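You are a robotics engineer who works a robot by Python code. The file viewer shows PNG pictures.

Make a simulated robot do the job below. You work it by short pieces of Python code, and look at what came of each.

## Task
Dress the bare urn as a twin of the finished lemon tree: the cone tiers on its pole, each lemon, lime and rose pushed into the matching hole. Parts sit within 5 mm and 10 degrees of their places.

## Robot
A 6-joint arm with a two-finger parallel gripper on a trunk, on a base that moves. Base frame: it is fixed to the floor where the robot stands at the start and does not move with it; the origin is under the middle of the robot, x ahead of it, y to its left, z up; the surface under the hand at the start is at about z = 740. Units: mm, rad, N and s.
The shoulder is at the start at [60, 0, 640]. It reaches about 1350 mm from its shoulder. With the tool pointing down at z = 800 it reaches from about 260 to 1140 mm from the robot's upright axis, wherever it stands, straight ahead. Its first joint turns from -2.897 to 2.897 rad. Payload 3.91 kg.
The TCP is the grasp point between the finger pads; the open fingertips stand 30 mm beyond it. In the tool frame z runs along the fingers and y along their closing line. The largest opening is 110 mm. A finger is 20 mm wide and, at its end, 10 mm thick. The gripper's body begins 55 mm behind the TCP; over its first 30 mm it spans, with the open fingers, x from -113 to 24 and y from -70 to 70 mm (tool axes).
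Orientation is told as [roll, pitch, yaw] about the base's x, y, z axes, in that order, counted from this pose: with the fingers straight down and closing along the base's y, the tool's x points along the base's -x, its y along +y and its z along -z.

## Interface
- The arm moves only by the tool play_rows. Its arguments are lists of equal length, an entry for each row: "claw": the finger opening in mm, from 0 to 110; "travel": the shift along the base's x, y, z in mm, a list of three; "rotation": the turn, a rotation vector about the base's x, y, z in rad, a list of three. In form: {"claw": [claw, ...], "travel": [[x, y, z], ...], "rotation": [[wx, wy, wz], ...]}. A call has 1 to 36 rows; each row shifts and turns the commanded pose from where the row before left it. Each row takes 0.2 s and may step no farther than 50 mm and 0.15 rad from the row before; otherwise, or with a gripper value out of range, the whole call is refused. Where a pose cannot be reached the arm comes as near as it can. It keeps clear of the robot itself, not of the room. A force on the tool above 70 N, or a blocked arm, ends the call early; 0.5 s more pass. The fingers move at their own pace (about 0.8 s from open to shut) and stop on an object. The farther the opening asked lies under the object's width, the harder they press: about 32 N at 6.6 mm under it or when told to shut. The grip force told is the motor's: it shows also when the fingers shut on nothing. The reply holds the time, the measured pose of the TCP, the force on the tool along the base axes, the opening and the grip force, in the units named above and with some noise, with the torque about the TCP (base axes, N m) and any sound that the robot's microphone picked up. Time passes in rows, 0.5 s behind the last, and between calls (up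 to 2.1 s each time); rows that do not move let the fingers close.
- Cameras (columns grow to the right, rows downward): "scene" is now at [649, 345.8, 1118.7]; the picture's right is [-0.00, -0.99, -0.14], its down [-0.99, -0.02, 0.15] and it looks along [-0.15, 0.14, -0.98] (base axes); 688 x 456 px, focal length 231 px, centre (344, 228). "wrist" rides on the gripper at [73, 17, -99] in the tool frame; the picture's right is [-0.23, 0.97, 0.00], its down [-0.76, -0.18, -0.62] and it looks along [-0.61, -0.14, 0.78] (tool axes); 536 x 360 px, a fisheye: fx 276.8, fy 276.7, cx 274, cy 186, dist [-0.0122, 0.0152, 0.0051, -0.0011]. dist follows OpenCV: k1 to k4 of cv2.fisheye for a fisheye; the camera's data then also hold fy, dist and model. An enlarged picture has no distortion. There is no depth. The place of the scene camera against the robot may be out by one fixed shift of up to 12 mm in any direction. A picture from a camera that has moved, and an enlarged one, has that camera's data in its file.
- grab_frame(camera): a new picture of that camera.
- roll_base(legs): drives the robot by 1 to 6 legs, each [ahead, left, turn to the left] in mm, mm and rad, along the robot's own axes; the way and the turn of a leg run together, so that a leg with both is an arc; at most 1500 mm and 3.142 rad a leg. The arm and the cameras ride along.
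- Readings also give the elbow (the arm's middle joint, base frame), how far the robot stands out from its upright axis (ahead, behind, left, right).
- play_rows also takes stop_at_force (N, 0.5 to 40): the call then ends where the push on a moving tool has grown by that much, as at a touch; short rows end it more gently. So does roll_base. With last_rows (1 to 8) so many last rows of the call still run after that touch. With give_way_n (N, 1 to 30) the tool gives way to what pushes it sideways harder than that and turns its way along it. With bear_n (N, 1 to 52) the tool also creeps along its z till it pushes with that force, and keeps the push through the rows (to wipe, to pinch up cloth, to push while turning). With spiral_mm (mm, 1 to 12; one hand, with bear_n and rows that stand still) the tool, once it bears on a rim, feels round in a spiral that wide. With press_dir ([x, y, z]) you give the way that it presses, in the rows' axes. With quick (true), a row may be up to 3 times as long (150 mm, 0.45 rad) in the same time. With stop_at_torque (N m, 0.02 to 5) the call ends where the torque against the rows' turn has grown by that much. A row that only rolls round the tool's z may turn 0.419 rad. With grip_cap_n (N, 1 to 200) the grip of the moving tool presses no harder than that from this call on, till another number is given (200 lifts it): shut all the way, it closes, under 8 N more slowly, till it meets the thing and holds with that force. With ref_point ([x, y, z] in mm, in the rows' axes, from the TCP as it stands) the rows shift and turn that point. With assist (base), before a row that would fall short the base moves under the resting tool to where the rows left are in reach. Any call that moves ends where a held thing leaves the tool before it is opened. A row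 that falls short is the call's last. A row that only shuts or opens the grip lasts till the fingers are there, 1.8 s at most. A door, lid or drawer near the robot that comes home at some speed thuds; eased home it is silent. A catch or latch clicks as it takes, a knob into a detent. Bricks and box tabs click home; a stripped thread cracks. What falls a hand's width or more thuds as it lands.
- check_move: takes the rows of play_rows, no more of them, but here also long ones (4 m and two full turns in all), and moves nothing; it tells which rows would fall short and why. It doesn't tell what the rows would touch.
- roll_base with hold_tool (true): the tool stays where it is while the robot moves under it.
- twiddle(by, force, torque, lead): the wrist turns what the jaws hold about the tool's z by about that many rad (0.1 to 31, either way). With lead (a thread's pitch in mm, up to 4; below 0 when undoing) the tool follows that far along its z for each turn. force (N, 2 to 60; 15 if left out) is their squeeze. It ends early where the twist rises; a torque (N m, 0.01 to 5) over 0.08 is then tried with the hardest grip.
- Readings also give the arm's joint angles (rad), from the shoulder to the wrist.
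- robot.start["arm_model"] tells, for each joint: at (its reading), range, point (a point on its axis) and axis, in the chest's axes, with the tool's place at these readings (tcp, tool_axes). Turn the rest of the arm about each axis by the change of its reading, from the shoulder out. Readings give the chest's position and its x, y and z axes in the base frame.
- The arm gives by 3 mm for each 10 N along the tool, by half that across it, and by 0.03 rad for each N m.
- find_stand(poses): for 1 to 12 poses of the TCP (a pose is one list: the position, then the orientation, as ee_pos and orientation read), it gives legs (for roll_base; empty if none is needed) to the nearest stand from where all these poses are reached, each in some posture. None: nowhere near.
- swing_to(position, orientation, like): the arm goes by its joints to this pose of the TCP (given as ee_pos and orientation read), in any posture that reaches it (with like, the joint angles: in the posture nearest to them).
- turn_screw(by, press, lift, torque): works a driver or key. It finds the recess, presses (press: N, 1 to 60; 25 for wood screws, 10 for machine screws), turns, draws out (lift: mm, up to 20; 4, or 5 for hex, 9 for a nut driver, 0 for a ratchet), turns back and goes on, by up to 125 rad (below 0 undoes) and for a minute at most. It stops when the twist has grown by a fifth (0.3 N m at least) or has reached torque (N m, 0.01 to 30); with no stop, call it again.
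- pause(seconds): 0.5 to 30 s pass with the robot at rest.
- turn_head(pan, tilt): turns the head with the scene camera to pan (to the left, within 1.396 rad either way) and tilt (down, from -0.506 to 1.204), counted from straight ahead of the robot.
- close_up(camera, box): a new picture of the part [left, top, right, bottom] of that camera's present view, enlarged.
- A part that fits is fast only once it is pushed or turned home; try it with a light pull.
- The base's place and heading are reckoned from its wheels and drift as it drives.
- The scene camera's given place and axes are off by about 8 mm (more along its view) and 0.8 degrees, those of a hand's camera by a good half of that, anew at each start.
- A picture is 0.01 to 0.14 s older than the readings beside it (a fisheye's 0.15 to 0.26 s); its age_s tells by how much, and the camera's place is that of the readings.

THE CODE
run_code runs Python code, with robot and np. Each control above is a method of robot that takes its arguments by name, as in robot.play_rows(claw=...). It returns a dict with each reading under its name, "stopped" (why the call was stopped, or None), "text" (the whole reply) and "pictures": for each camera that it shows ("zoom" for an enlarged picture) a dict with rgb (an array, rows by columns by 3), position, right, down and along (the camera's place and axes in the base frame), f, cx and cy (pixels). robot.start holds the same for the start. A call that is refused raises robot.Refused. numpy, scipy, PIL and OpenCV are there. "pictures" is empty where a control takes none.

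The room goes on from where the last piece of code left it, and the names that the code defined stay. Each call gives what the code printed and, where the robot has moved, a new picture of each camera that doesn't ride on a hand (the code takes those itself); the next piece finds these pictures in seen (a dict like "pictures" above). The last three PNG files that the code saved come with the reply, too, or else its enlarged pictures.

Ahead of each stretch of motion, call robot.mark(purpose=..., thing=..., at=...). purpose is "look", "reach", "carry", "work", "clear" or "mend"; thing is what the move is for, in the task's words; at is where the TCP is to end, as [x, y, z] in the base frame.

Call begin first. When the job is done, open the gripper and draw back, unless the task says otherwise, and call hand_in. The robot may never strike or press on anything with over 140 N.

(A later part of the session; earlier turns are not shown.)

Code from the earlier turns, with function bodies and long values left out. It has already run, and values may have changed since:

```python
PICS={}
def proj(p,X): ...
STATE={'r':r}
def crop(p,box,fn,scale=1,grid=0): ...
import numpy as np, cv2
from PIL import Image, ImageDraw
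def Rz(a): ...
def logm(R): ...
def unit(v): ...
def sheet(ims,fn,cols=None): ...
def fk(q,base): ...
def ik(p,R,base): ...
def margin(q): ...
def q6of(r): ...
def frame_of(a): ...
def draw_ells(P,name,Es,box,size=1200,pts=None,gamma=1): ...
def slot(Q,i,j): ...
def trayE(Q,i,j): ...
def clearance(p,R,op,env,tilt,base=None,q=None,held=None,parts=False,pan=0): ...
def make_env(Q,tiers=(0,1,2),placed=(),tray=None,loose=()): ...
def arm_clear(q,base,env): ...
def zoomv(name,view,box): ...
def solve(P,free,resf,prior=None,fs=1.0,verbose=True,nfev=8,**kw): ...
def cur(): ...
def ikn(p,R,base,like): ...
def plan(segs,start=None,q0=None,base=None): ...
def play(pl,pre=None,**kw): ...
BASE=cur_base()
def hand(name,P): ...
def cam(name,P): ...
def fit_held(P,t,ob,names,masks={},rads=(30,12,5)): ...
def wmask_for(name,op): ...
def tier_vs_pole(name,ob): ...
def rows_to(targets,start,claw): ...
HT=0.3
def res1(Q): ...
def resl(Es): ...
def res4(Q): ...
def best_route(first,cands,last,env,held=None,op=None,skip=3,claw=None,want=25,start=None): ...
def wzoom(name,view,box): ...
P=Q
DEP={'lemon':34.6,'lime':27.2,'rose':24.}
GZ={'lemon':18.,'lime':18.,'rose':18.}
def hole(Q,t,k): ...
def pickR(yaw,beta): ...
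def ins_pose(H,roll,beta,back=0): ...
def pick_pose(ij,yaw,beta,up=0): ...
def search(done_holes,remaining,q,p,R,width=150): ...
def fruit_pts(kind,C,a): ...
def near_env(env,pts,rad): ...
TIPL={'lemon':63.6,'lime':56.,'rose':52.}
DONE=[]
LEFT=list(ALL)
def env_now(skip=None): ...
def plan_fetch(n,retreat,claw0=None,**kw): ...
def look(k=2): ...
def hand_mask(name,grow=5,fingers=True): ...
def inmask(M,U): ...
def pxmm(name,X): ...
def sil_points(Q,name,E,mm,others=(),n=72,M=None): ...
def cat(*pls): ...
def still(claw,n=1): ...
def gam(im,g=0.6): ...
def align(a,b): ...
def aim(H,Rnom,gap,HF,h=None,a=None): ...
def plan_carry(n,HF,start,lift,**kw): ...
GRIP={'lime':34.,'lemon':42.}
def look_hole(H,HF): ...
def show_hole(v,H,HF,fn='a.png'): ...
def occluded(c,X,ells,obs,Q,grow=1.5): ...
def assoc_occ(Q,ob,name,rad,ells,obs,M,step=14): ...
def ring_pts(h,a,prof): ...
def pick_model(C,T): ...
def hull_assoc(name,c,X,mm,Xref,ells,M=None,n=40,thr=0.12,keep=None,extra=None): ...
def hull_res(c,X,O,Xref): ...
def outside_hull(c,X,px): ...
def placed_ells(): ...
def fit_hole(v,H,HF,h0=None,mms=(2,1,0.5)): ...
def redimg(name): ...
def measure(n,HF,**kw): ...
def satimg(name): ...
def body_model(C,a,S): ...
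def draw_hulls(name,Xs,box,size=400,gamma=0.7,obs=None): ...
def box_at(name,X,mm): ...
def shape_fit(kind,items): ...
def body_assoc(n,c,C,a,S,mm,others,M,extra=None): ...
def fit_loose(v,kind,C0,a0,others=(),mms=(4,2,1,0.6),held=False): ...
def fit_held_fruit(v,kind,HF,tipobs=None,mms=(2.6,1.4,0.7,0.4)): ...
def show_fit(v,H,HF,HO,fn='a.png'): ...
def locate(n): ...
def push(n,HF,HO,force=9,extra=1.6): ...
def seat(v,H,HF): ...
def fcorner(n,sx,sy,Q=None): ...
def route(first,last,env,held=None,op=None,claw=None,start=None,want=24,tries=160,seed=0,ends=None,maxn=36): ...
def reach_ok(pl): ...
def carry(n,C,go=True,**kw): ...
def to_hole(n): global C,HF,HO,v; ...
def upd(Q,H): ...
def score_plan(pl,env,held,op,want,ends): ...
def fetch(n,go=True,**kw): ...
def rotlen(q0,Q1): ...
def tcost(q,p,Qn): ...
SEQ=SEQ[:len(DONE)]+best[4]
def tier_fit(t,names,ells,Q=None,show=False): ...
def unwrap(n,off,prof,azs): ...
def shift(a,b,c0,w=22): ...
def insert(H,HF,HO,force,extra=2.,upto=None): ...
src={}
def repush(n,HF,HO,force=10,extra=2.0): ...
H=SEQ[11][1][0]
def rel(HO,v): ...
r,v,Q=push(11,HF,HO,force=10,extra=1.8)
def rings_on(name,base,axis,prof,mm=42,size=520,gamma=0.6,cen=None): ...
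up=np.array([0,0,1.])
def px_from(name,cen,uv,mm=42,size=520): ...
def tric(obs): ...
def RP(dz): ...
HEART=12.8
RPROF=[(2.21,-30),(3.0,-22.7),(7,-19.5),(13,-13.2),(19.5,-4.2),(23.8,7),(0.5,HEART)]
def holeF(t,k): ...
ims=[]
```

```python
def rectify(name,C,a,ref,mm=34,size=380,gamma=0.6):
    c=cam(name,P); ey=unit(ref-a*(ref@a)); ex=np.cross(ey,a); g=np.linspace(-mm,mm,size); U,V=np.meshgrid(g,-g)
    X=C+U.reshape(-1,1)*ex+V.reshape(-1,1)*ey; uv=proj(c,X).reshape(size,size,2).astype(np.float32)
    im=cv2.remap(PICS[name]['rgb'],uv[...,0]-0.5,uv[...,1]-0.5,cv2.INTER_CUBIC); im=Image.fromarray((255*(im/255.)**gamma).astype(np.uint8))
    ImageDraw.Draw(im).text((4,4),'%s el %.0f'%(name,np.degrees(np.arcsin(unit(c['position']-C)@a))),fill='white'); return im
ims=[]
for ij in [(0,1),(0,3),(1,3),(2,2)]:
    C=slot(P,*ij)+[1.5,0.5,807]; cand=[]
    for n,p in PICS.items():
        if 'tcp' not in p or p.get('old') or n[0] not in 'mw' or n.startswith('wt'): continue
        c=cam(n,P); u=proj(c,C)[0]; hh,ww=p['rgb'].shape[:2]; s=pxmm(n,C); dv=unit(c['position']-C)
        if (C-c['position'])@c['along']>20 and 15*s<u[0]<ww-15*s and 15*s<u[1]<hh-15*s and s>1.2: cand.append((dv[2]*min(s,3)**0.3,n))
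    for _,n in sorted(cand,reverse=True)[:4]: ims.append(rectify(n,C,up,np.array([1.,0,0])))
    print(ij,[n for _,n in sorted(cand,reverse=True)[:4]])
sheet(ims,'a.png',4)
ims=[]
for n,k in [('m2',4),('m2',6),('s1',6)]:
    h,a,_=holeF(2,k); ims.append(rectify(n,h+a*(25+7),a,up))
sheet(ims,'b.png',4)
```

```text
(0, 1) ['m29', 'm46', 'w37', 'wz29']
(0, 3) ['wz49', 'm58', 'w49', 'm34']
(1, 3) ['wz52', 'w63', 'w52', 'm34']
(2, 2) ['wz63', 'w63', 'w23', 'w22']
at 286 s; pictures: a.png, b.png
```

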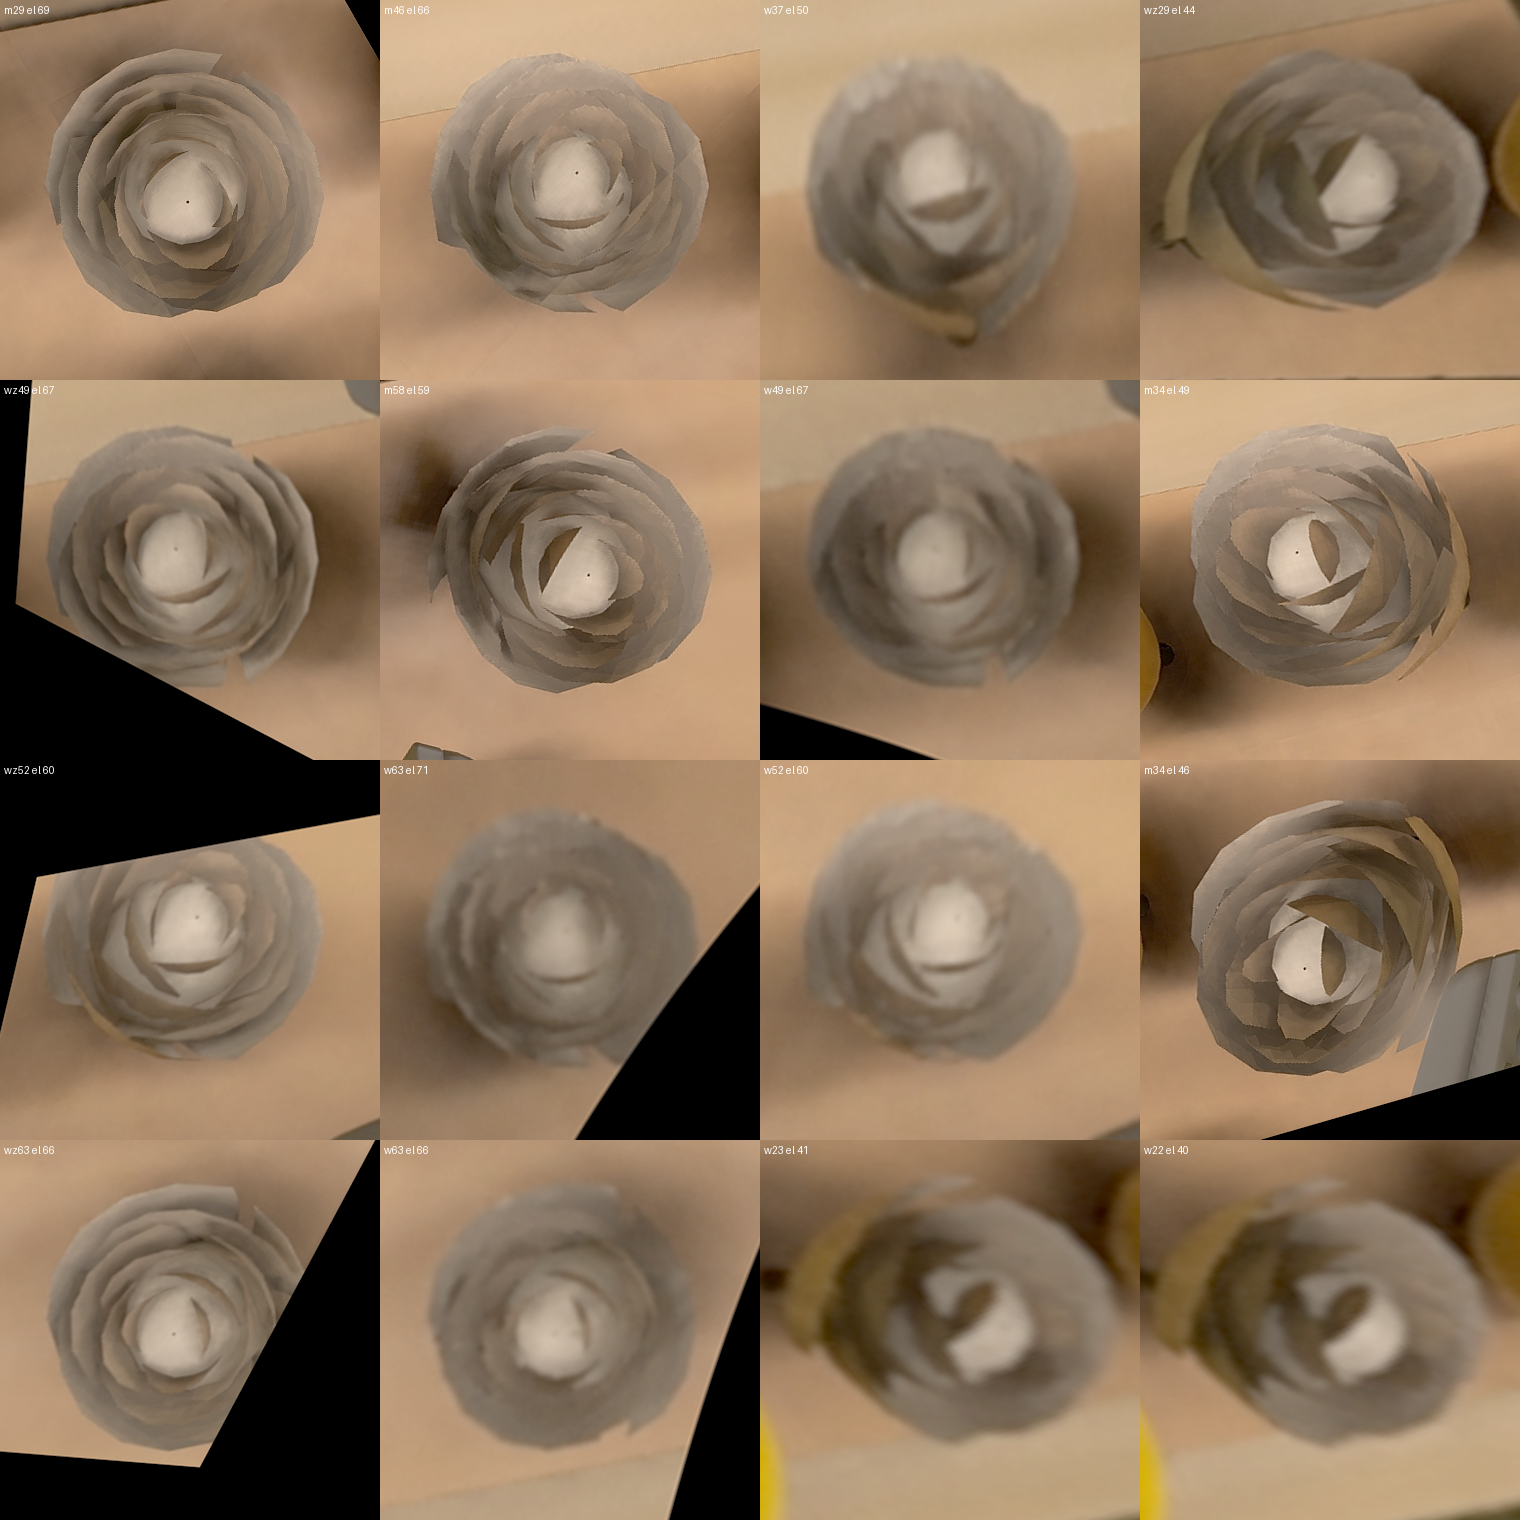

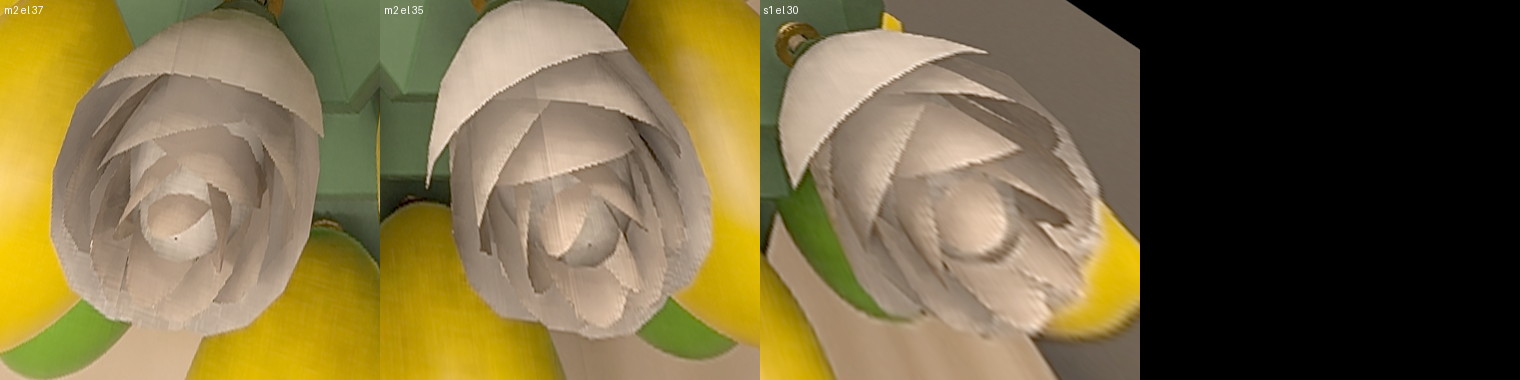

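```python
import itertools
DONE.append(H); upd(Q,H); print(len(DONE),LEFT)
ROSES=[(0,1),(0,3),(1,3),(2,2)]; RH=[(2,k,'rose') for k in (0,2,4,6)]
def need_yaw(H,roll,beta):
    _,Ri=ins_pose(H,np.radians(roll),np.radians(beta)); a=hole(P,*H[:2])[1]
    Rg=(align(up,a)@Rz(P['TP'][3]-P['TR'][2])).T@Ri
    ys=np.arange(0,360,1.); e=[np.linalg.norm(logm(pickR(np.radians(y),np.radians(beta))@Rg.T)) for y in ys]; i=int(np.argmin(e)); return ys[i],e[i]
for Hh in RH: print(Hh,[(roll,need_yaw(Hh,roll,20)[0]) for roll in (-30,0,30)])
```

```text
12 [(0, 1), (0, 3), (1, 3), (2, 2), (2, 5)]
(2, 0, 'rose') [(-30, np.float64(41.0)), (0, np.float64(11.0)), (30, np.float64(341.0))]
(2, 2, 'rose') [(-30, np.float64(131.0)), (0, np.float64(101.0)), (30, np.float64(71.0))]
(2, 4, 'rose') [(-30, np.float64(221.0)), (0, np.float64(191.0)), (30, np.float64(161.0))]
(2, 6, 'rose') [(-30, np.float64(311.0)), (0, np.float64(281.0)), (30, np.float64(251.0))]
at 286 s; pictures: none, as the robot has not moved
```

```python
import time; t0=time.time()
BET=[0,10,15,20,25,30,35,40]; ROLLS=[-45,-30,-15,0,15,30,45]
def okpose(p,R,env,op,fin=5,oth=14,held=None):
    try: q=ik(p,R,BASE)[0]
    except Exception: return None
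    pf,Rf=fk(q,BASE)[:2]
    if np.linalg.norm(pf-p)>1 or np.linalg.norm(logm(Rf@R.T))>0.02: return None
    c=clearance(p,R,op,env,HT,parts=True); ac=arm_clear(q,BASE,env[:9])
    if c['finger'][0]<fin or min(c[k][0] for k in('head','wcam','body'))<oth or ac<20 or margin(q)<0.05 or abs(q[4])<0.35: return None
    return q,c
INS={}
for Hh in RH:
    env=make_env(P,placed=DONE+[x for x in RH if x!=Hh],tray=[])
    for be in BET:
        for ro in ROLLS:
            p,R=ins_pose(Hh,np.radians(ro),np.radians(be)); a=hole(P,*Hh[:2])[1]
            o=okpose(p,R,env,62); o2=o and okpose(p+a*70,R,env,62)
            if o2: INS[(Hh,be,ro)]=(p,R,o[0],o[1])
print({Hh[1]:sorted((be,ro) for (h_,be,ro) in INS if h_==Hh) for Hh in RH})
PK={}
for (Hh,be,ro) in INS:
    y=need_yaw(Hh,0,20)[0]-ro
    for ij in ROSES:
        if (ij,be,y) in PK: continue
        p,R=pick_pose(ij,np.radians(y),np.radians(be)); env=make_env(P,placed=DONE,tray=[(2,5)])
        o=okpose(p,R,env,62,oth=12); o2=o and okpose(p+[0,0,80],R,env,62,oth=12)
        if not o2: PK[(ij,be,y)]=None; continue
        blk=set()
        for x in ROSES:
            if x==ij: continue
            c=clearance(p,R,62,[('t','e',trayE(P,*x))],HT,parts=True)
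            if c['finger'][0]<5 or min(c[k][0] for k in('head','wcam','body'))<12: blk.add(x)
        PK[(ij,be,y)]=(p,R,o[0],blk)
print(sum(v_ is not None for v_ in PK.values()),len(PK),time.time()-t0)
```

```text
{0: [(35, -45), (35, -30), (35, -15), (35, 0), (40, -45), (40, -30), (40, -15), (40, 0), (40, 15)], 2: [(15, 30), (15, 45), (20, 15), (20, 30), (20, 45), (25, 0), (25, 15), (25, 30), (25, 45), (30, 0), (30, 15), (30, 30), (30, 45), (35, -15), (35, 0), (35, 15), (35, 30), (35, 45), (40, -15), (40, 0), (40, 15), (40, 30), (40, 45)], 4: [(0, -45), (0, -30), (0, -15), (0, 0), (0, 15), (0, 30), (0, 45), (10, -45), (10, -30), (10, -15), (10, 0), (10, 15), (10, 30), (10, 45), (15, -45), (15, -30), (15, -15), (15, 0), (15, 15), (15, 30), (15, 45), (20, -45), (20, -30), (20, -15), (20, 0), (20, 15), (20, 30), (20, 45), (25, -45), (25, -30), (25, -15), (25, 0), (25, 15), (25, 30), (25, 45), (30, -45), (30, -30), (30, -15), (30, 0), (30, 15), (30, 30), (30, 45), (35, -45), (35, -30), (35, -15), (35, 0), (35, 15), (35, 30), (35, 45), (40, -45), (40, -30), (40, -15), (40, 0), (40, 15), (40, 30), (40, 45)], 6: [(0, -45), (0, -30), (0, -15), (0, 0), (0, 15), (0, 30), (0, 45), (10, -45), (10, -30), (10, -15), (10, 0), (10, 15), (10, 30), (10, 45), (15, -45), (15, -30), (15, -15), (15, 0), (15, 15), (15, 30), (15, 45), (20, -45), (20, -30), (20, -15), (20, 0), (20, 15), (20, 30), (20, 45), (25, -45), (25, -30), (25, -15), (25, 0), (25, 15), (25, 30), (25, 45), (30, -45), (30, -30), (30, -15), (30, 0), (30, 15), (30, 30), (30, 45), (35, -45), (35, -30), (35, -15), (35, 0), (35, 15), (35, 30), (35, 45), (40, -45), (40, -30), (40, -15), (40, 0), (40, 15), (40, 30)]}
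443 536 7.805570125579834
at 286 s; pictures: none, as the robot has not moved
```

```python
def mcost(a,b):
    (p1,R1,q1),(p2,R2,q2)=a[:3],b[:3]
    # rotation length along the joint path (no wrap-round of the wrist)
    Rs=[fk(q1+f*(q2-q1),BASE)[1] for f in np.linspace(0,1,5)]; angj=sum(np.linalg.norm(logm(y@x.T)) for x,y in zip(Rs,Rs[1:]))
    ang=np.linalg.norm(logm(R2@R1.T)); ang=ang if angj<1.5*ang+0.3 else angj
    return max(np.linalg.norm(p2-p1)/225,ang/0.69)+0.3*ang
p0,R0=cur(); start=(p0,R0,ikn(p0,R0,BASE,q6of(STATE['r'])))
ptop,Rtop=pick_pose((2,5),np.radians(270),0); top=(ptop,Rtop,ik(ptop,Rtop,BASE)[0])
opts=[]
for (Hh,be,ro),I in INS.items():
    y=need_yaw(Hh,0,20)[0]-ro if False else {0:11,2:101,4:191,6:281}[Hh[1]]-ro
    for ij in ROSES:
        K=PK.get((ij,be,y))
        if K is not None: opts.append((ij,Hh,be,ro,y,K,I,mcost(K,I)+0.012*be+0.008*abs(ro)+0.6*max(0,0.15-margin(I[2]))*10))
print(len(opts))
beam=[(0,frozenset(ROSES),frozenset(RH),start,[])]
for step in range(4):
    nxt={}
    for c,rem,hs,st,seq in beam:
        for o in opts:
            ij,Hh,be,ro,y,K,I,cc=o
            if ij not in rem or Hh not in hs or (K[3]&(rem-{ij})): continue
            c2=c+mcost(st,K)+cc+(mcost(I,top) if step==3 else 0); key=(rem-{ij},hs-{Hh},Hh)
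            if key not in nxt or c2<nxt[key][0]: nxt[key]=(c2,key[0],key[1],I,seq+[o])
    beam=sorted(nxt.values(),key=lambda x:x[0])[:14]
for b in beam[:4]: print(round(b[0],1),[(o[0],o[1][1],o[2],o[3],o[4],round(o[7],1)) for o in b[4]])
print(time.time()-t0)
```

```text
473
33.4 [((0, 1), 4, 0, 45, 146, np.float64(3.5)), ((2, 2), 2, 25, 0, 101, np.float64(3.9)), ((0, 3), 0, 35, 0, 11, np.float64(4.1)), ((1, 3), 6, 0, 0, 281, np.float64(3.3))]
34.2 [((0, 1), 4, 0, 45, 146, np.float64(3.5)), ((2, 2), 2, 25, 0, 101, np.float64(3.9)), ((1, 3), 6, 0, -45, 326, np.float64(3.7)), ((0, 3), 0, 35, 0, 11, np.float64(4.1))]
34.8 [((0, 1), 4, 0, 45, 146, np.float64(3.5)), ((1, 3), 6, 10, 0, 281, np.float64(3.4)), ((0, 3), 0, 35, 0, 11, np.float64(4.1)), ((2, 2), 2, 15, 45, 56, np.float64(4.1))]
44.4 [((2, 2), 2, 25, 0, 101, np.float64(3.9)), ((0, 1), 0, 35, 0, 11, np.float64(3.4)), ((1, 3), 6, 0, 0, 281, np.float64(3.3)), ((0, 3), 4, 0, 15, 176, np.float64(11.0))]
20.76665472984314
at 286 s; pictures: none, as the robot has not moved
```

```python
lib14='''
from scipy import ndimage as ndi
def find_dot(name,X,mm=5):
    c=cam(name,P); u0=proj(c,X)[0]; s=pxmm(name,X); g=PICS[name]['rgb'].astype(float).mean(2); hh,ww=g.shape
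    if not(0<u0[0]<ww and 0<u0[1]<hh): return None,0
    sg=max(1.,0.25*s); L=np.log(g+8); xx=ndi.gaussian_filter(L,sg,order=(0,2)); yy=ndi.gaussian_filter(L,sg,order=(2,0)); xy=ndi.gaussian_filter(L,sg,order=(1,1))
    e=((xx+yy)/2-1.5*np.sqrt(((xx-yy)/2)**2+xy**2))*sg**2; Y,Xg=np.mgrid[:hh,:ww]; e[np.hypot(Xg-u0[0],Y-u0[1])>mm*s]=-1
    j,i=np.unravel_index(np.argmax(e),e.shape); return np.array([i+.5,j+.5]),float(e[j,i])
def heart_pics(v,X):
    u=proj(cam('m'+v,P),X)[0]/2; u=np.clip(u,[69,46],[688-69,456-46]); zoomv('zh'+v,v,[u[0]-69,u[1]-45.7,u[0]+69,u[1]+45.7])
    u=proj(cam('w'+v,P),X)[0]; wzoom('wh'+v,v,[u[0]-45,u[1]-45,u[0]+45,u[1]+45])
    return [(n+v,)+find_dot(n+v,X) for n in('zh','wh')]
def mark_dot(name,X,u,mm=12,size=400):
    box=[int(b) for b in box_at(name,X,mm)]; im=draw_ells(P,name,[],box,size,gamma=0.7); sc=size/max(box[2]-box[0],box[3]-box[1]); d=ImageDraw.Draw(im)
    for w,col,r in((u,(255,0,0),9),(proj(cam(name,P),X)[0],(0,120,255),14)):
        if w is not None: x,y=(w-box[:2])*sc; d.ellipse([x-r,y-r,x+r,y+r],outline=col)
    return im
def locate_rose(n,thr=0.012):
    (ij,beta,yaw),_=SEQ[n]; v=look(2); X0=slot(P,*ij)+[1,0.5,P['rose'][2]+HEART]; D=heart_pics(v,X0); Q=dict(P); Q['X']=X0.copy()
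    ob=[(m,u) for m,u,s in D if u is not None and s>thr]
    if ob: Q=solve(Q,['X'],lambda q:[(proj(cam(m,P),q['X'])[0]-u)/pxmm(m,X0)/0.4 for m,u in ob],{'X':(X0,np.array([3,3,1.]))},verbose=False,fs=3)
    X=Q['X']; print('dots',[(m,round(s,3)) for m,u,s in D],'heart',X.round(1),'d',(X-X0).round(1))
    C=X-[0,0,HEART]; C[:2]-=0.2*(X-slot(P,*ij))[:2]
    sheet([mark_dot(m,X,u) for m,u,s in D]+[rings_on(m,C,up,RPROF[1:],cen=C,mm=45,size=400) for m in('m'+v,'wz'+v)],'loc.png',4); return v,C
'''
open('lib14.py','w').write(lib14); exec(lib14)
SEQ[12:16]=[(((0,1),0,146),((2,4,'rose'),0,45)),(((2,2),25,101),((2,2,'rose'),25,0)),(((0,3),35,11),((2,0,'rose'),35,0)),(((1,3),0,281),((2,6,'rose'),0,0))]
GRIP['rose']=38
print(len(DONE),DONE[-1])
if fetch(12): v,C=locate_rose(12)
```

```text
12 (1, 3, 'lemon')
Traceback (most recent call last):
  File "code126", line 30, in <module>
    if fetch(12): v,C=locate_rose(12)
       ~~~~~^^^^
  File "code86", line 22, in fetch
    pl=plan_fetch(n,d*62,claw0=op0,seed=seed,maxn=33,**kw); ok=pl['info'][0][0]>-1.0 and pl['info'][1]>0.02 and pl['n']<=33
  File "code55", line 64, in plan_fetch
    pl=route([dict(p=p0+retreat,R=R0,mode='L',v=130,ramp=0.5)],[dict(p=pg+[0,0,PRE+45],R=Rg),dict(p=pg+[0,0,PRE],R=Rg,mode='L',v=130,lap=0.55,ramp=0.5)],env_now(),claw=max(op,claw0 or 0),ends=[p0,pg],**kw)
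TypeError: 'list' object is not callable
at 286 s; pictures: none, as the robot has not moved
```

```python
bad=[k for k in src if not callable(globals().get(k))]; print(bad)
for k in bad: print(src[k][1]); exec(src[k][1])
import types
used=set()
def names(co):
    used.update(co.co_names)
    for c_ in co.co_consts:
        if isinstance(c_,types.CodeType): names(c_)
import dis
gl=set()
def gnames(co):
    for ins_ in dis.get_instructions(co):
        if ins_.opname=='LOAD_GLOBAL': gl.add(ins_.argval)
    for c_ in co.co_consts:
        if isinstance(c_,types.CodeType): gnames(c_)
for k_,f_ in list(globals().items()):
    if isinstance(f_,types.FunctionType) and f_.__globals__ is globals(): gnames(f_.__code__)
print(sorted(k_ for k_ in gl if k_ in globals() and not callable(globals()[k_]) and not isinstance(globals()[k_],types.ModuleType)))
```

```text
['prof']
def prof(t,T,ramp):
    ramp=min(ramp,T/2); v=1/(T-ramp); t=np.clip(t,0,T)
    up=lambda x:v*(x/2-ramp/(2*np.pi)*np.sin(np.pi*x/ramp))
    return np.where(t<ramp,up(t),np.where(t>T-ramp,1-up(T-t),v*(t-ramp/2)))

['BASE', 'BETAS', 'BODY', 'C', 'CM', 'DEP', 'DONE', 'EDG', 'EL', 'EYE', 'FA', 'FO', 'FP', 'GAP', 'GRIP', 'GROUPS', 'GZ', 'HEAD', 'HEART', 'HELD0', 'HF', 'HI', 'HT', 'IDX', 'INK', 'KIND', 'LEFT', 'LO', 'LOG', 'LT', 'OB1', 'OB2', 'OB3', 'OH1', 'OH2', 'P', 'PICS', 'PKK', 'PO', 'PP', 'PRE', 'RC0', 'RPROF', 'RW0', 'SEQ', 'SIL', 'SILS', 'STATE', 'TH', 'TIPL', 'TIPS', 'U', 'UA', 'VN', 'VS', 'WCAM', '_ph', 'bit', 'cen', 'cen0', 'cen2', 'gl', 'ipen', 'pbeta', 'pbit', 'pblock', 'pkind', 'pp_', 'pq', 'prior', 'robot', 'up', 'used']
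at 286 s; pictures: none, as the robot has not moved
```

```python
if fetch(12): v,C=locate_rose(12)
```

```text
route rows 25 worst [0.4, 'sideways', '', 3, 0.6] margin,q6,dq,len (0.11, 1.18, 0.16, 901) vias [[239.0, 533.0, 1103.0], [377.0, 485.0, 1077.0]] C
t 293.2 pos [584.8, 182.5, 855.2] F [-0.1, -0.1, 0.6] M [0.01, 0.02, 0.03] open 60.5 0.1 stop None err [-0.1 -1.1 -0.8] [-0.005  0.006  0.003]
   > mean force: [0.08, 0.33, 0.13]
dots [('zh68', 0.32), ('wh68', 0.309)] heart [587.3 185.6 814.7] d [1.4 1.5 1.9]
at 293 s; pictures: scene, loc.png
```

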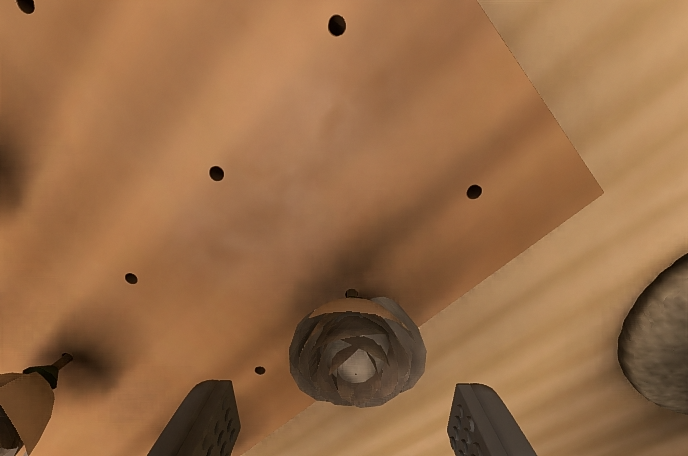

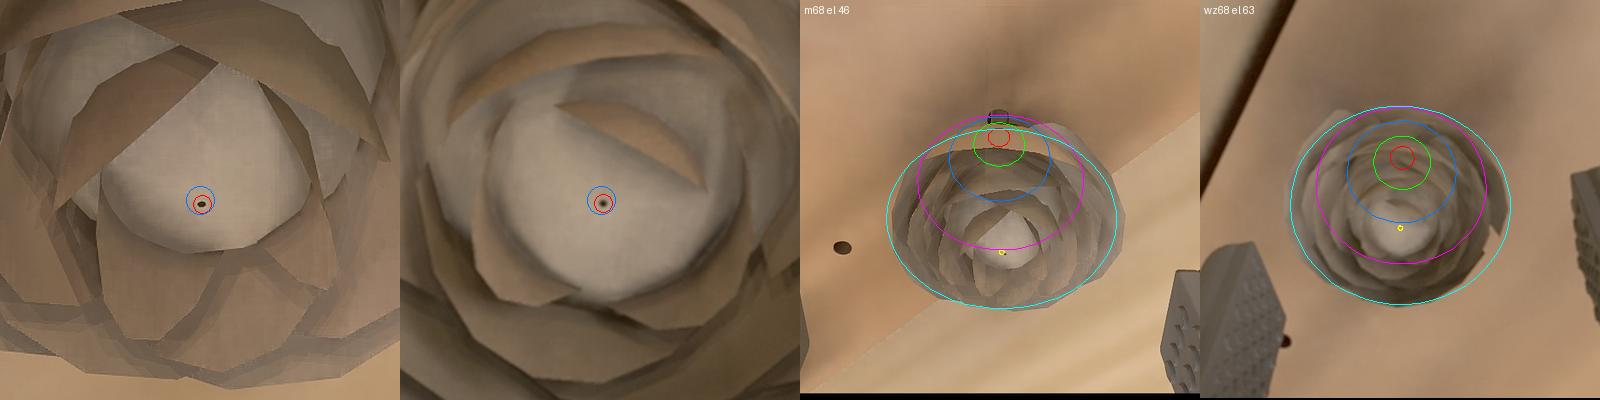

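```python
HEART=14.6; RPROF[-1]=(0.5,HEART); C=C.copy(); C[2]=814.9-HEART
def carry2(n,C,cap=18,go=True,**kw):
    (ij,beta,yaw),(H,_,roll)=SEQ[n]; kind=H[2]; Rg=pickR(np.radians(yaw),np.radians(beta)); pg=C-Rg[:,2]*GZ[kind]; op=STATE['claw']
    HF={'C':(C-pg)@Rg,'T':(C-[0,0,TIPL[kind]]-pg)@Rg}
    d1=plan([dict(p=pg,R=Rg,mode='L',v=100,ramp=0.35)]); d1['claw'][:]=op
    c=clearance(pg,Rg,op,env_now(skip=ij),HT,parts=True); print('at grasp',{k:x[0] for k,x in c.items()})
    lift=kw.pop('lift',70)
    for seed in range(3):
        pl=plan_carry(n,HF,(pg,Rg),lift,maxn=32,seed=seed,**kw); pl['claw'][:]=GRIP[kind]
        ok=pl['info'][0][0]>-1.5 and pl['info'][1]>0.02 and pl['n']<=32
        if ok: break
    STATE['pl']=pl; STATE['HF']=HF
    joined=dict(pl,travel=np.concatenate([[d1['travel'].sum(0)],pl['travel']]),rotation=np.concatenate([[logm(Rg@cur()[1].T)],pl['rotation']]),claw=np.concatenate([[op],pl['claw']]))
    if not(ok and go and c['finger'][0]>2 and min(c[k][0] for k in('head','wcam','body'))>6 and reach_ok(joined)): print('NOT RUN'); return None
    first=cat(d1,still(op,1),still(GRIP[kind],1)); second=cat(pl,still(GRIP[kind],4))|{'poses':pl['poses']}; STATE['second']=second
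    first['poses']=d1['poses']
    r=play(first,grip_cap_n=cap); LEFT.remove(ij)
    if not(GRIP[kind]+1.5<r['opening']<2*P[kind][0]+2 and r['finger_force']>8): print('GRIP?'); return None
    robot.mark(purpose='carry',thing=kind,at=pl['goal'].round(1).tolist())
    r=play(second); return HF if r['stopped'] is None else None
GRIP['rose']=34
HF=carry2(12,C)
if HF is not None:
    H=SEQ[12][1][0]; v=look_hole(H,HF); HO=fit_hole(v,H,HF); show_fit(v,H,HF,HO)
```

```text
at grasp {'finger': 18.1, 'body': 51.7, 'wcam': 96.7, 'head': 63.0}
route rows 20 worst [0.2, 'head', "(1, 5, 'lemon')", 13, 24.2] margin,q6,dq,len (0.12, 1.01, 0.16, 717) vias [[478.0, 255.0, 951.0]] C
t 295.4 pos [586.5, 184.7, 818.6] F [0.5, -0.4, 1.2] M [-0.01, -0.03, 0.01] open 47.1 15.9 stop None err [-0.3 -0.5  0.3] [ 0.002 -0.005 -0.   ]
   > mean force: [0.04, -0.11, 0.36]
t 300.8 pos [265.4, 689.6, 1065.6] F [0.4, -0.1, -0.1] M [0.02, 0.03, 0.02] open 47.1 16.0 stop None err [-0.7 -0.5 -0. ] [-0.001 -0.001 -0.003]
   > mean force: [0.23, 0.31, 0.03]
tier d [-0.6 -1.3 -0.2] yaw +0.1 n [139, 104] ring d [ 0.7  -0.11 -0.18] n [42, 24] med [0.7, 0.9]
gap 7.7 side [-0.27  1.02 -0.03] = 1.06 mm, angle 0.4 deg
at 301 s; pictures: scene, a.png
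```

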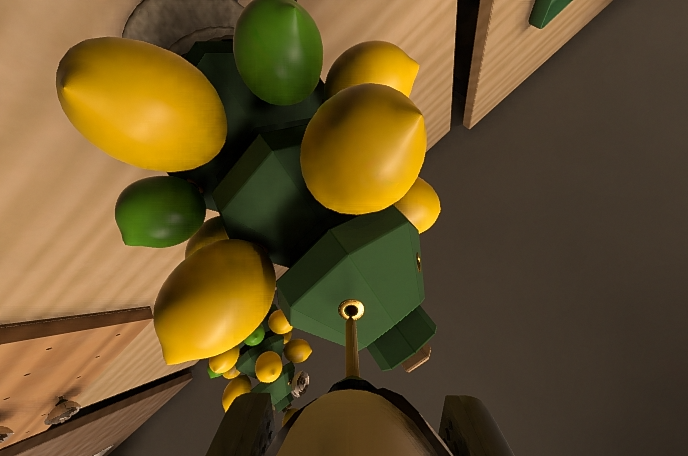

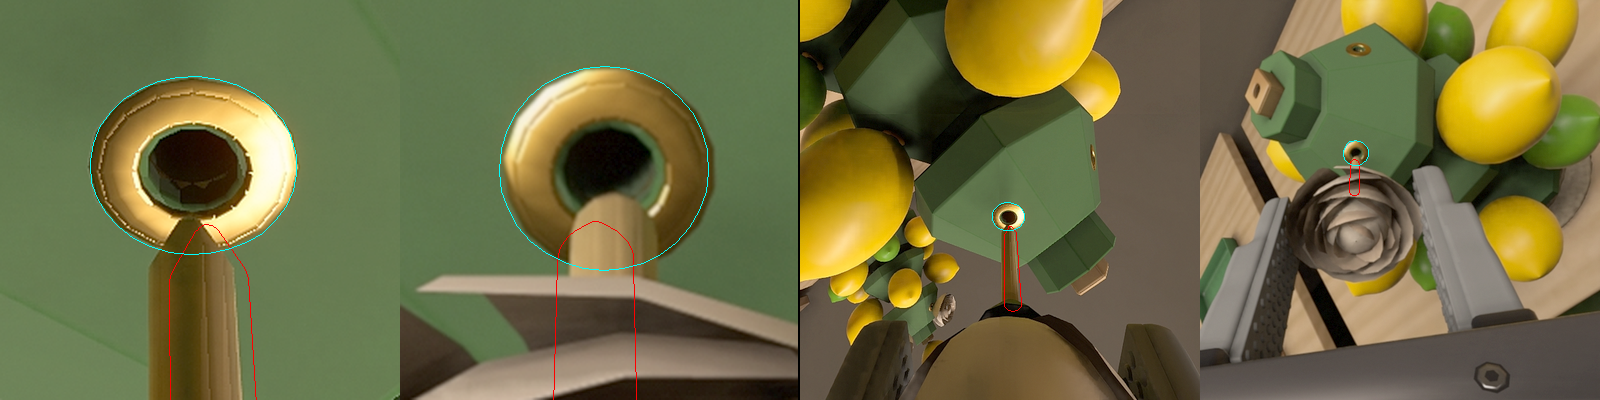

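```python
lib15='''
def fit_held_rose(v,HF,tipobs=None,mms=(2.6,1.4,0.7,0.4),sL=0.3):
    pos,R=hand('m'+v,P); Q=dict(P); C0=pos+R@HF['C']; d0=R@unit(HF['T']-HF['C']); F=frame_of(d0)
    Q['C']=C0.copy(); Q['d']=np.zeros(2); Q['L']=np.array([TIPL['rose']]); r,h=P['rose'][:2]
    dd=lambda q:unit(d0+F[:,:2]@q['d']); TT=lambda q:q['C']+q['L'][0]*dd(q); HH=lambda q:q['C']-HEART*dd(q)
    pn=['z'+v,'wt'+v]; D=[(m,u) for m,u,s in heart_pics(v,HH(Q)) if u is not None and s>0.08]; cams={n:cam(n,P) for n in pn+[m for m,u in D]}; Ms={n:hand_mask(n) for n in pn}
    if tipobs:
        Q=solve(Q,['d'],lambda q:[proj(cams[n+v],TT(q))[0]-u for n,u in tipobs],verbose=False,fs=50); mms=mms[1:]
    for mm in mms:
        E=(Q['C']-dd(Q)*3,-dd(Q),r+1.5,h-3); pm=pick_model(Q['C'],TT(Q))
        K=[(n,hull_assoc(n,cams[n],pm,mm,TT(Q),[E],Ms[n],n=110,keep=lambda x:(x-TT(Q))@dd(Q)>-24)) for n in pn]
        f=lambda q:[hull_res(cams[n],pick_model(q['C'],TT(q)),O,TT(Q))/0.1 for n,O in K]+[np.tile((proj(cams[m],HH(q))[0]-u)/pxmm(m,C0)/0.15,6) for m,u in D]
        Q=solve(Q,['C','d','L'],f,{'C':(C0,0.7),'d':(0,0.04),'L':(np.array([TIPL['rose']]),sL)},verbose=False,fs=max(1,mm*3))
    out={'C':(Q['C']-pos)@R,'T':(TT(Q)-pos)@R,'K':K,'D':D}
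    print('held C',out['C'].round(2),'T',out['T'].round(2),'moved',(out['T']-HF['T']).round(2),'L',Q['L'].round(2),'n',[len(U) for n,U in K],[m for m,u in D],'med',[round(float(np.median(np.abs(x))),1) for x in f(Q) if len(x)])
    return out
'''
open('lib15.py','w').write(lib15); exec(lib15)
HF=fit_held_rose(v,STATE['HF'],sL=1.0); HO=fit_hole(v,H,HF); show_fit(v,H,HF,HO)
pos,R=hand('m'+v,P); Cw=pos+R@HF['C']; aw=R@unit(HF['C']-HF['T'])
sheet([mark_dot('wh'+v,Cw+aw*HEART,HF['D'][-1][1] if HF['D'] else None)]+[rings_on(m,Cw,aw,RPROF,cen=Cw-aw*15,mm=35,size=500) for m in('m'+v,'wz'+v)],'b.png',3)
```

```text
held C [ 0.85  0.92 17.89] T [-2.09  0.87 70.16] moved [-2.09  0.87 -1.44] L [52.35] n [64, 0] ['wh69'] med [0.9, 0.0]
tier d [-0.6 -1.3 -0.2] yaw +0.1 n [143, 101] ring d [ 0.71 -0.11 -0.15] n [41, 21] med [0.7, 1.0]
gap 9.1 side [-1.64  1.59 -1.76] = 2.88 mm, angle 2.9 deg
at 301 s; pictures: a.png, b.png
```

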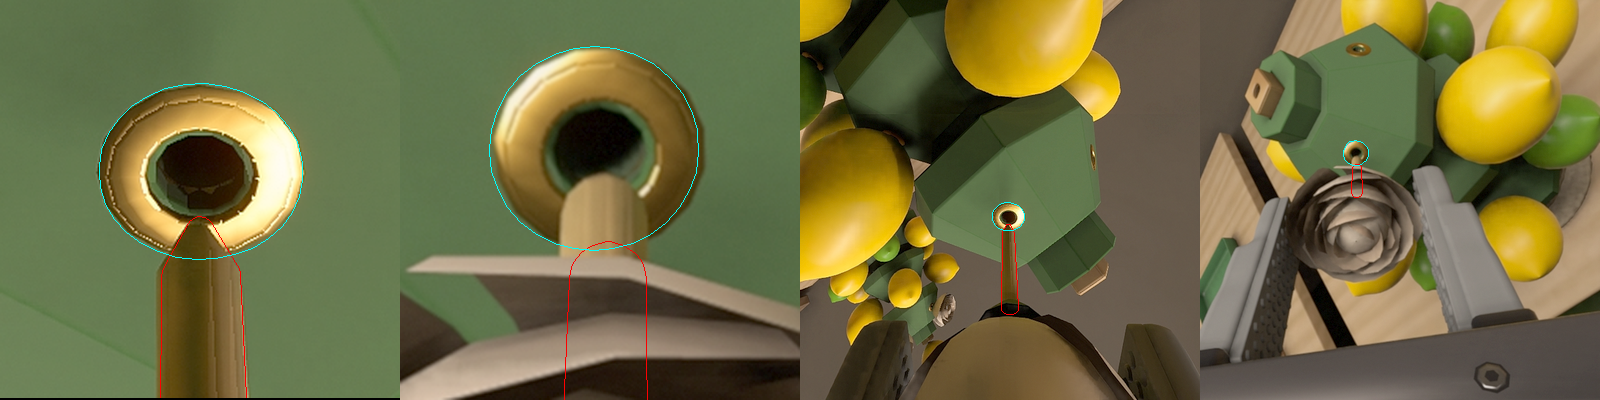

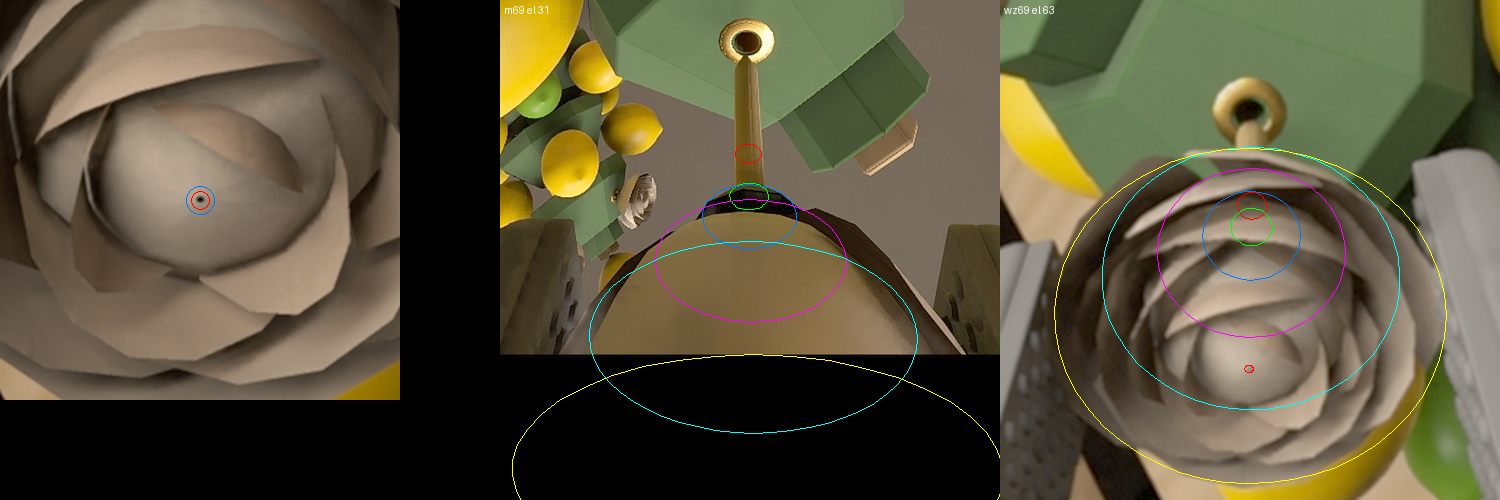

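```python
lib15=lib15.replace("def fit_held_rose(v,HF,tipobs=None,mms=(2.6,1.4,0.7,0.4),sL=0.3):","def fit_held_rose(v,HF,tipobs=None,mms=(2.6,1.4,0.7,0.4),sL=0.3,dr=-1.0):").replace("E=(Q['C']-dd(Q)*3,-dd(Q),r+1.5,h-3)","E=(Q['C'],-dd(Q),r+dr,h-3)")
open('lib15.py','w').write(lib15); exec(lib15)
def ov_px(name,HF,HO,uv):
    pos,R=hand('m'+v,P); mid=(pos+R@HF['T']+HO['h'])/2; b=np.array([int(x) for x in box_at(name+v,mid,12)],float); return (name,b[:2]+np.array(uv)/400*max(b[2:]-b[:2]))
tips=[ov_px('z',HF,HO,(199,222)),ov_px('wt',HF,HO,(205,180))]
print((tric([(n+v,u) for n,u in tips])[0]-pos)@R)
HF=fit_held_rose(v,STATE['HF'],tipobs=tips,sL=1.0); HO=fit_hole(v,H,HF); show_fit(v,H,HF,HO)
```

```text
[ 0.713  1.089 74.477]
held C [ 0.99  1.05 17.06] T [-3.49  0.89 68.61] moved [-3.49  0.89 -2.99] L [51.75] n [63, 0] ['wh69'] med [0.9, 0.1]
tier d [-0.6 -1.3 -0.2] yaw +0.1 n [144, 103] ring d [ 0.7  -0.11 -0.16] n [41, 21] med [0.7, 1.0]
gap 10.7 side [-2.43  2.42 -2.57] = 4.29 mm, angle 4.7 deg
at 301 s; pictures: a.png
```

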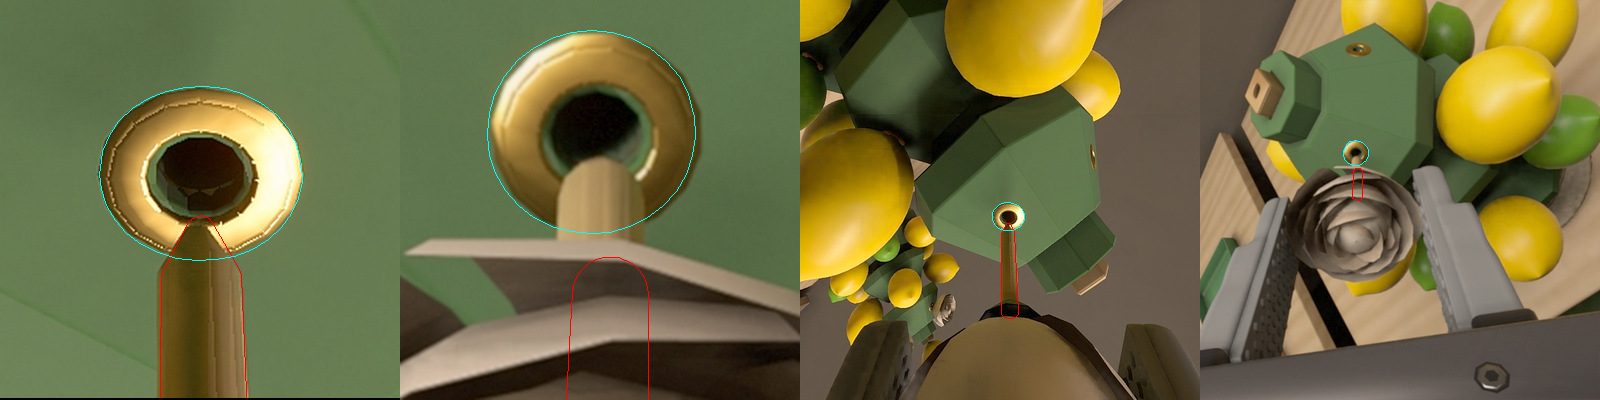

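```python
Tt=(tric([(n+v,u) for n,u in tips])[0]-pos)@R
HFi={'C':np.array([0.7,1.0,19.]),'T':Tt}; TIPL['rose']=float(np.linalg.norm(HFi['T']-HFi['C'])); print(TIPL)
HF=fit_held_rose(v,HFi,sL=1.5,mms=(0.8,0.5,0.3),dr=-3); HO=fit_hole(v,H,HF); show_fit(v,H,HF,HO)
Cw=pos+R@HF['C']; aw=R@unit(HF['C']-HF['T'])
sheet([rings_on(m,Cw,aw,RPROF[1:],cen=Cw-aw*20,mm=25,size=700) for m in('m'+v,'wz'+v)],'b.png',3)
```

```text
{'lemon': 65.0, 'lime': 56.819503277795945, 'rose': 55.47711506838792}
held C [ 1.38  1.   18.09] T [ 0.68  0.85 73.63] moved [-0.03 -0.24 -0.85] L [55.55] n [69, 10] ['wh69'] med [0.7, 1.1, 0.3]
tier d [-0.5 -1.3 -0.2] yaw +0.2 n [143, 102] ring d [ 0.68 -0.1  -0.15] n [41, 19] med [0.6, 1.0]
gap 5.7 side [-0.09 -0.07 -0.15] = 0.19 mm, angle 0.4 deg
at 301 s; pictures: a.png
```

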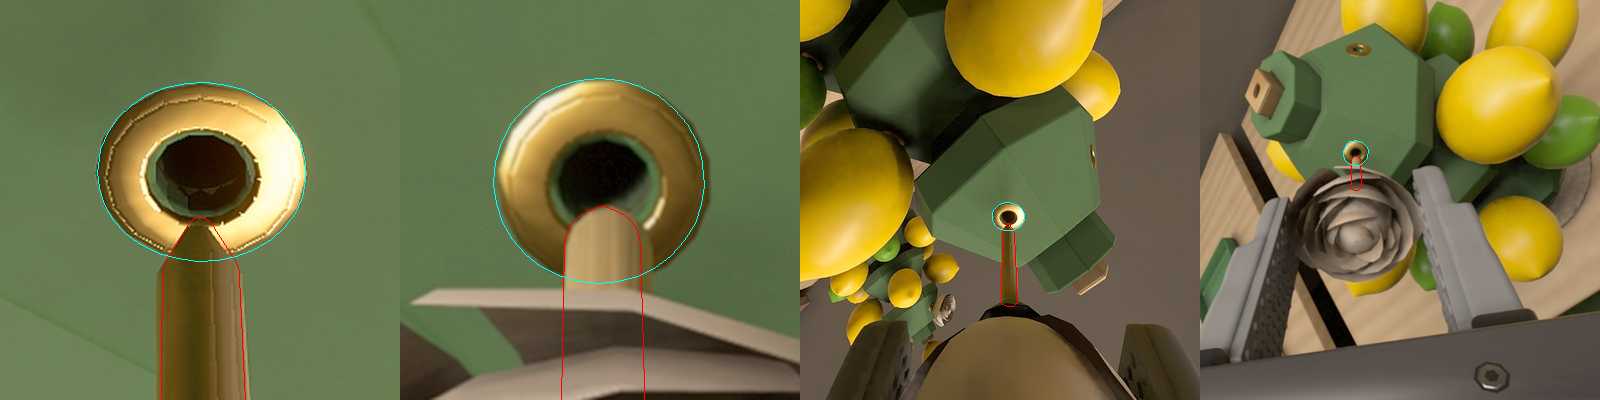

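```python
DEP['rose']=25.0
upd(HO['Q'],H); r,v,Q=push(12,HF,HO,force=9,extra=2.2)
```

```text
t 303.0 pos [295.2, 697.6, 1045.3] F [-3.9, 0.0, 2.9] M [0.05, 0.0, 0.03] open 47.1 16.4 stop None err [-0.5  0.4  1.9] [ 0.001 -0.001  0.008]
depth 31.2 of 30.5 Fax 4.8 unturn 0.0
SEAT centre 25.5 off the face (model 25.0), side 0.4; tier d [ 1.4  0.4 -0.1] yaw +0.6 [122, 112]
at 303 s; pictures: scene, b.png
```

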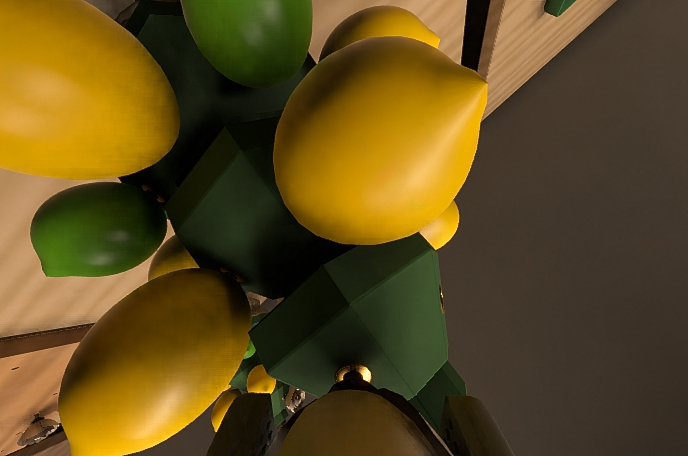

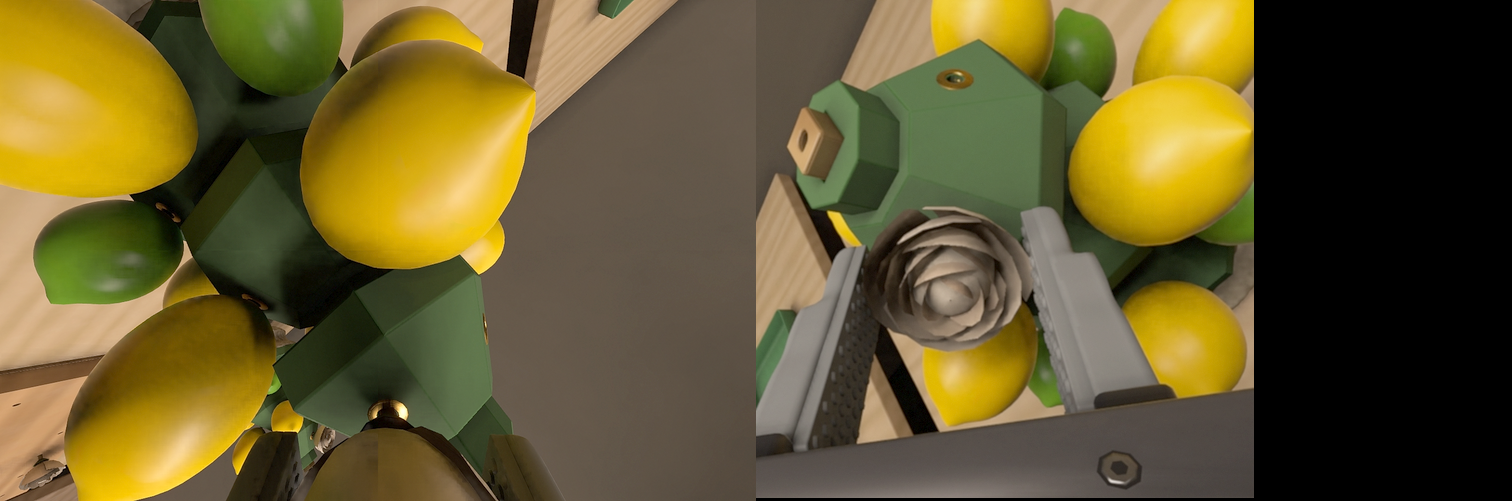

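```python
def along_axis(name,h,a,s0):
    u,sc=find_dot(name,h+a*s0,mm=3.5); ss=np.arange(s0-10,s0+10,0.05); e=np.linalg.norm(proj(cam(name,P),h+np.outer(ss,a))-u,axis=1); i=np.argmin(e); return round(ss[i],2),round(e[i]/pxmm(name,h+a*s0),2),round(sc,3)
for k in (4,6):
    h,a,_=holeF(2,k); print('finished',k,along_axis('m2',h,a,39.5))
pos,R=hand('m'+v,P); h,a,_=hole(Q,2,4); D=heart_pics(v,pos+R@HF['C']+a*HEART); print(D[1], 'mine',along_axis('wh'+v,h,a,40))
zoomv('zz'+v,v,[284,335,424,428]); gam(crop('zz'+v,[0,0,688,456],None,1.3),0.5).save('a.png')
```

```text
finished 4 (np.float64(38.5), np.float64(0.48), 0.14)
finished 6 (np.float64(39.1), np.float64(0.17), 0.064)
('wh70', array([265.5, 269.5]), 0.36668934775142376) mine (np.float64(39.55), np.float64(0.14), 0.365)
at 303 s; pictures: a.png
```

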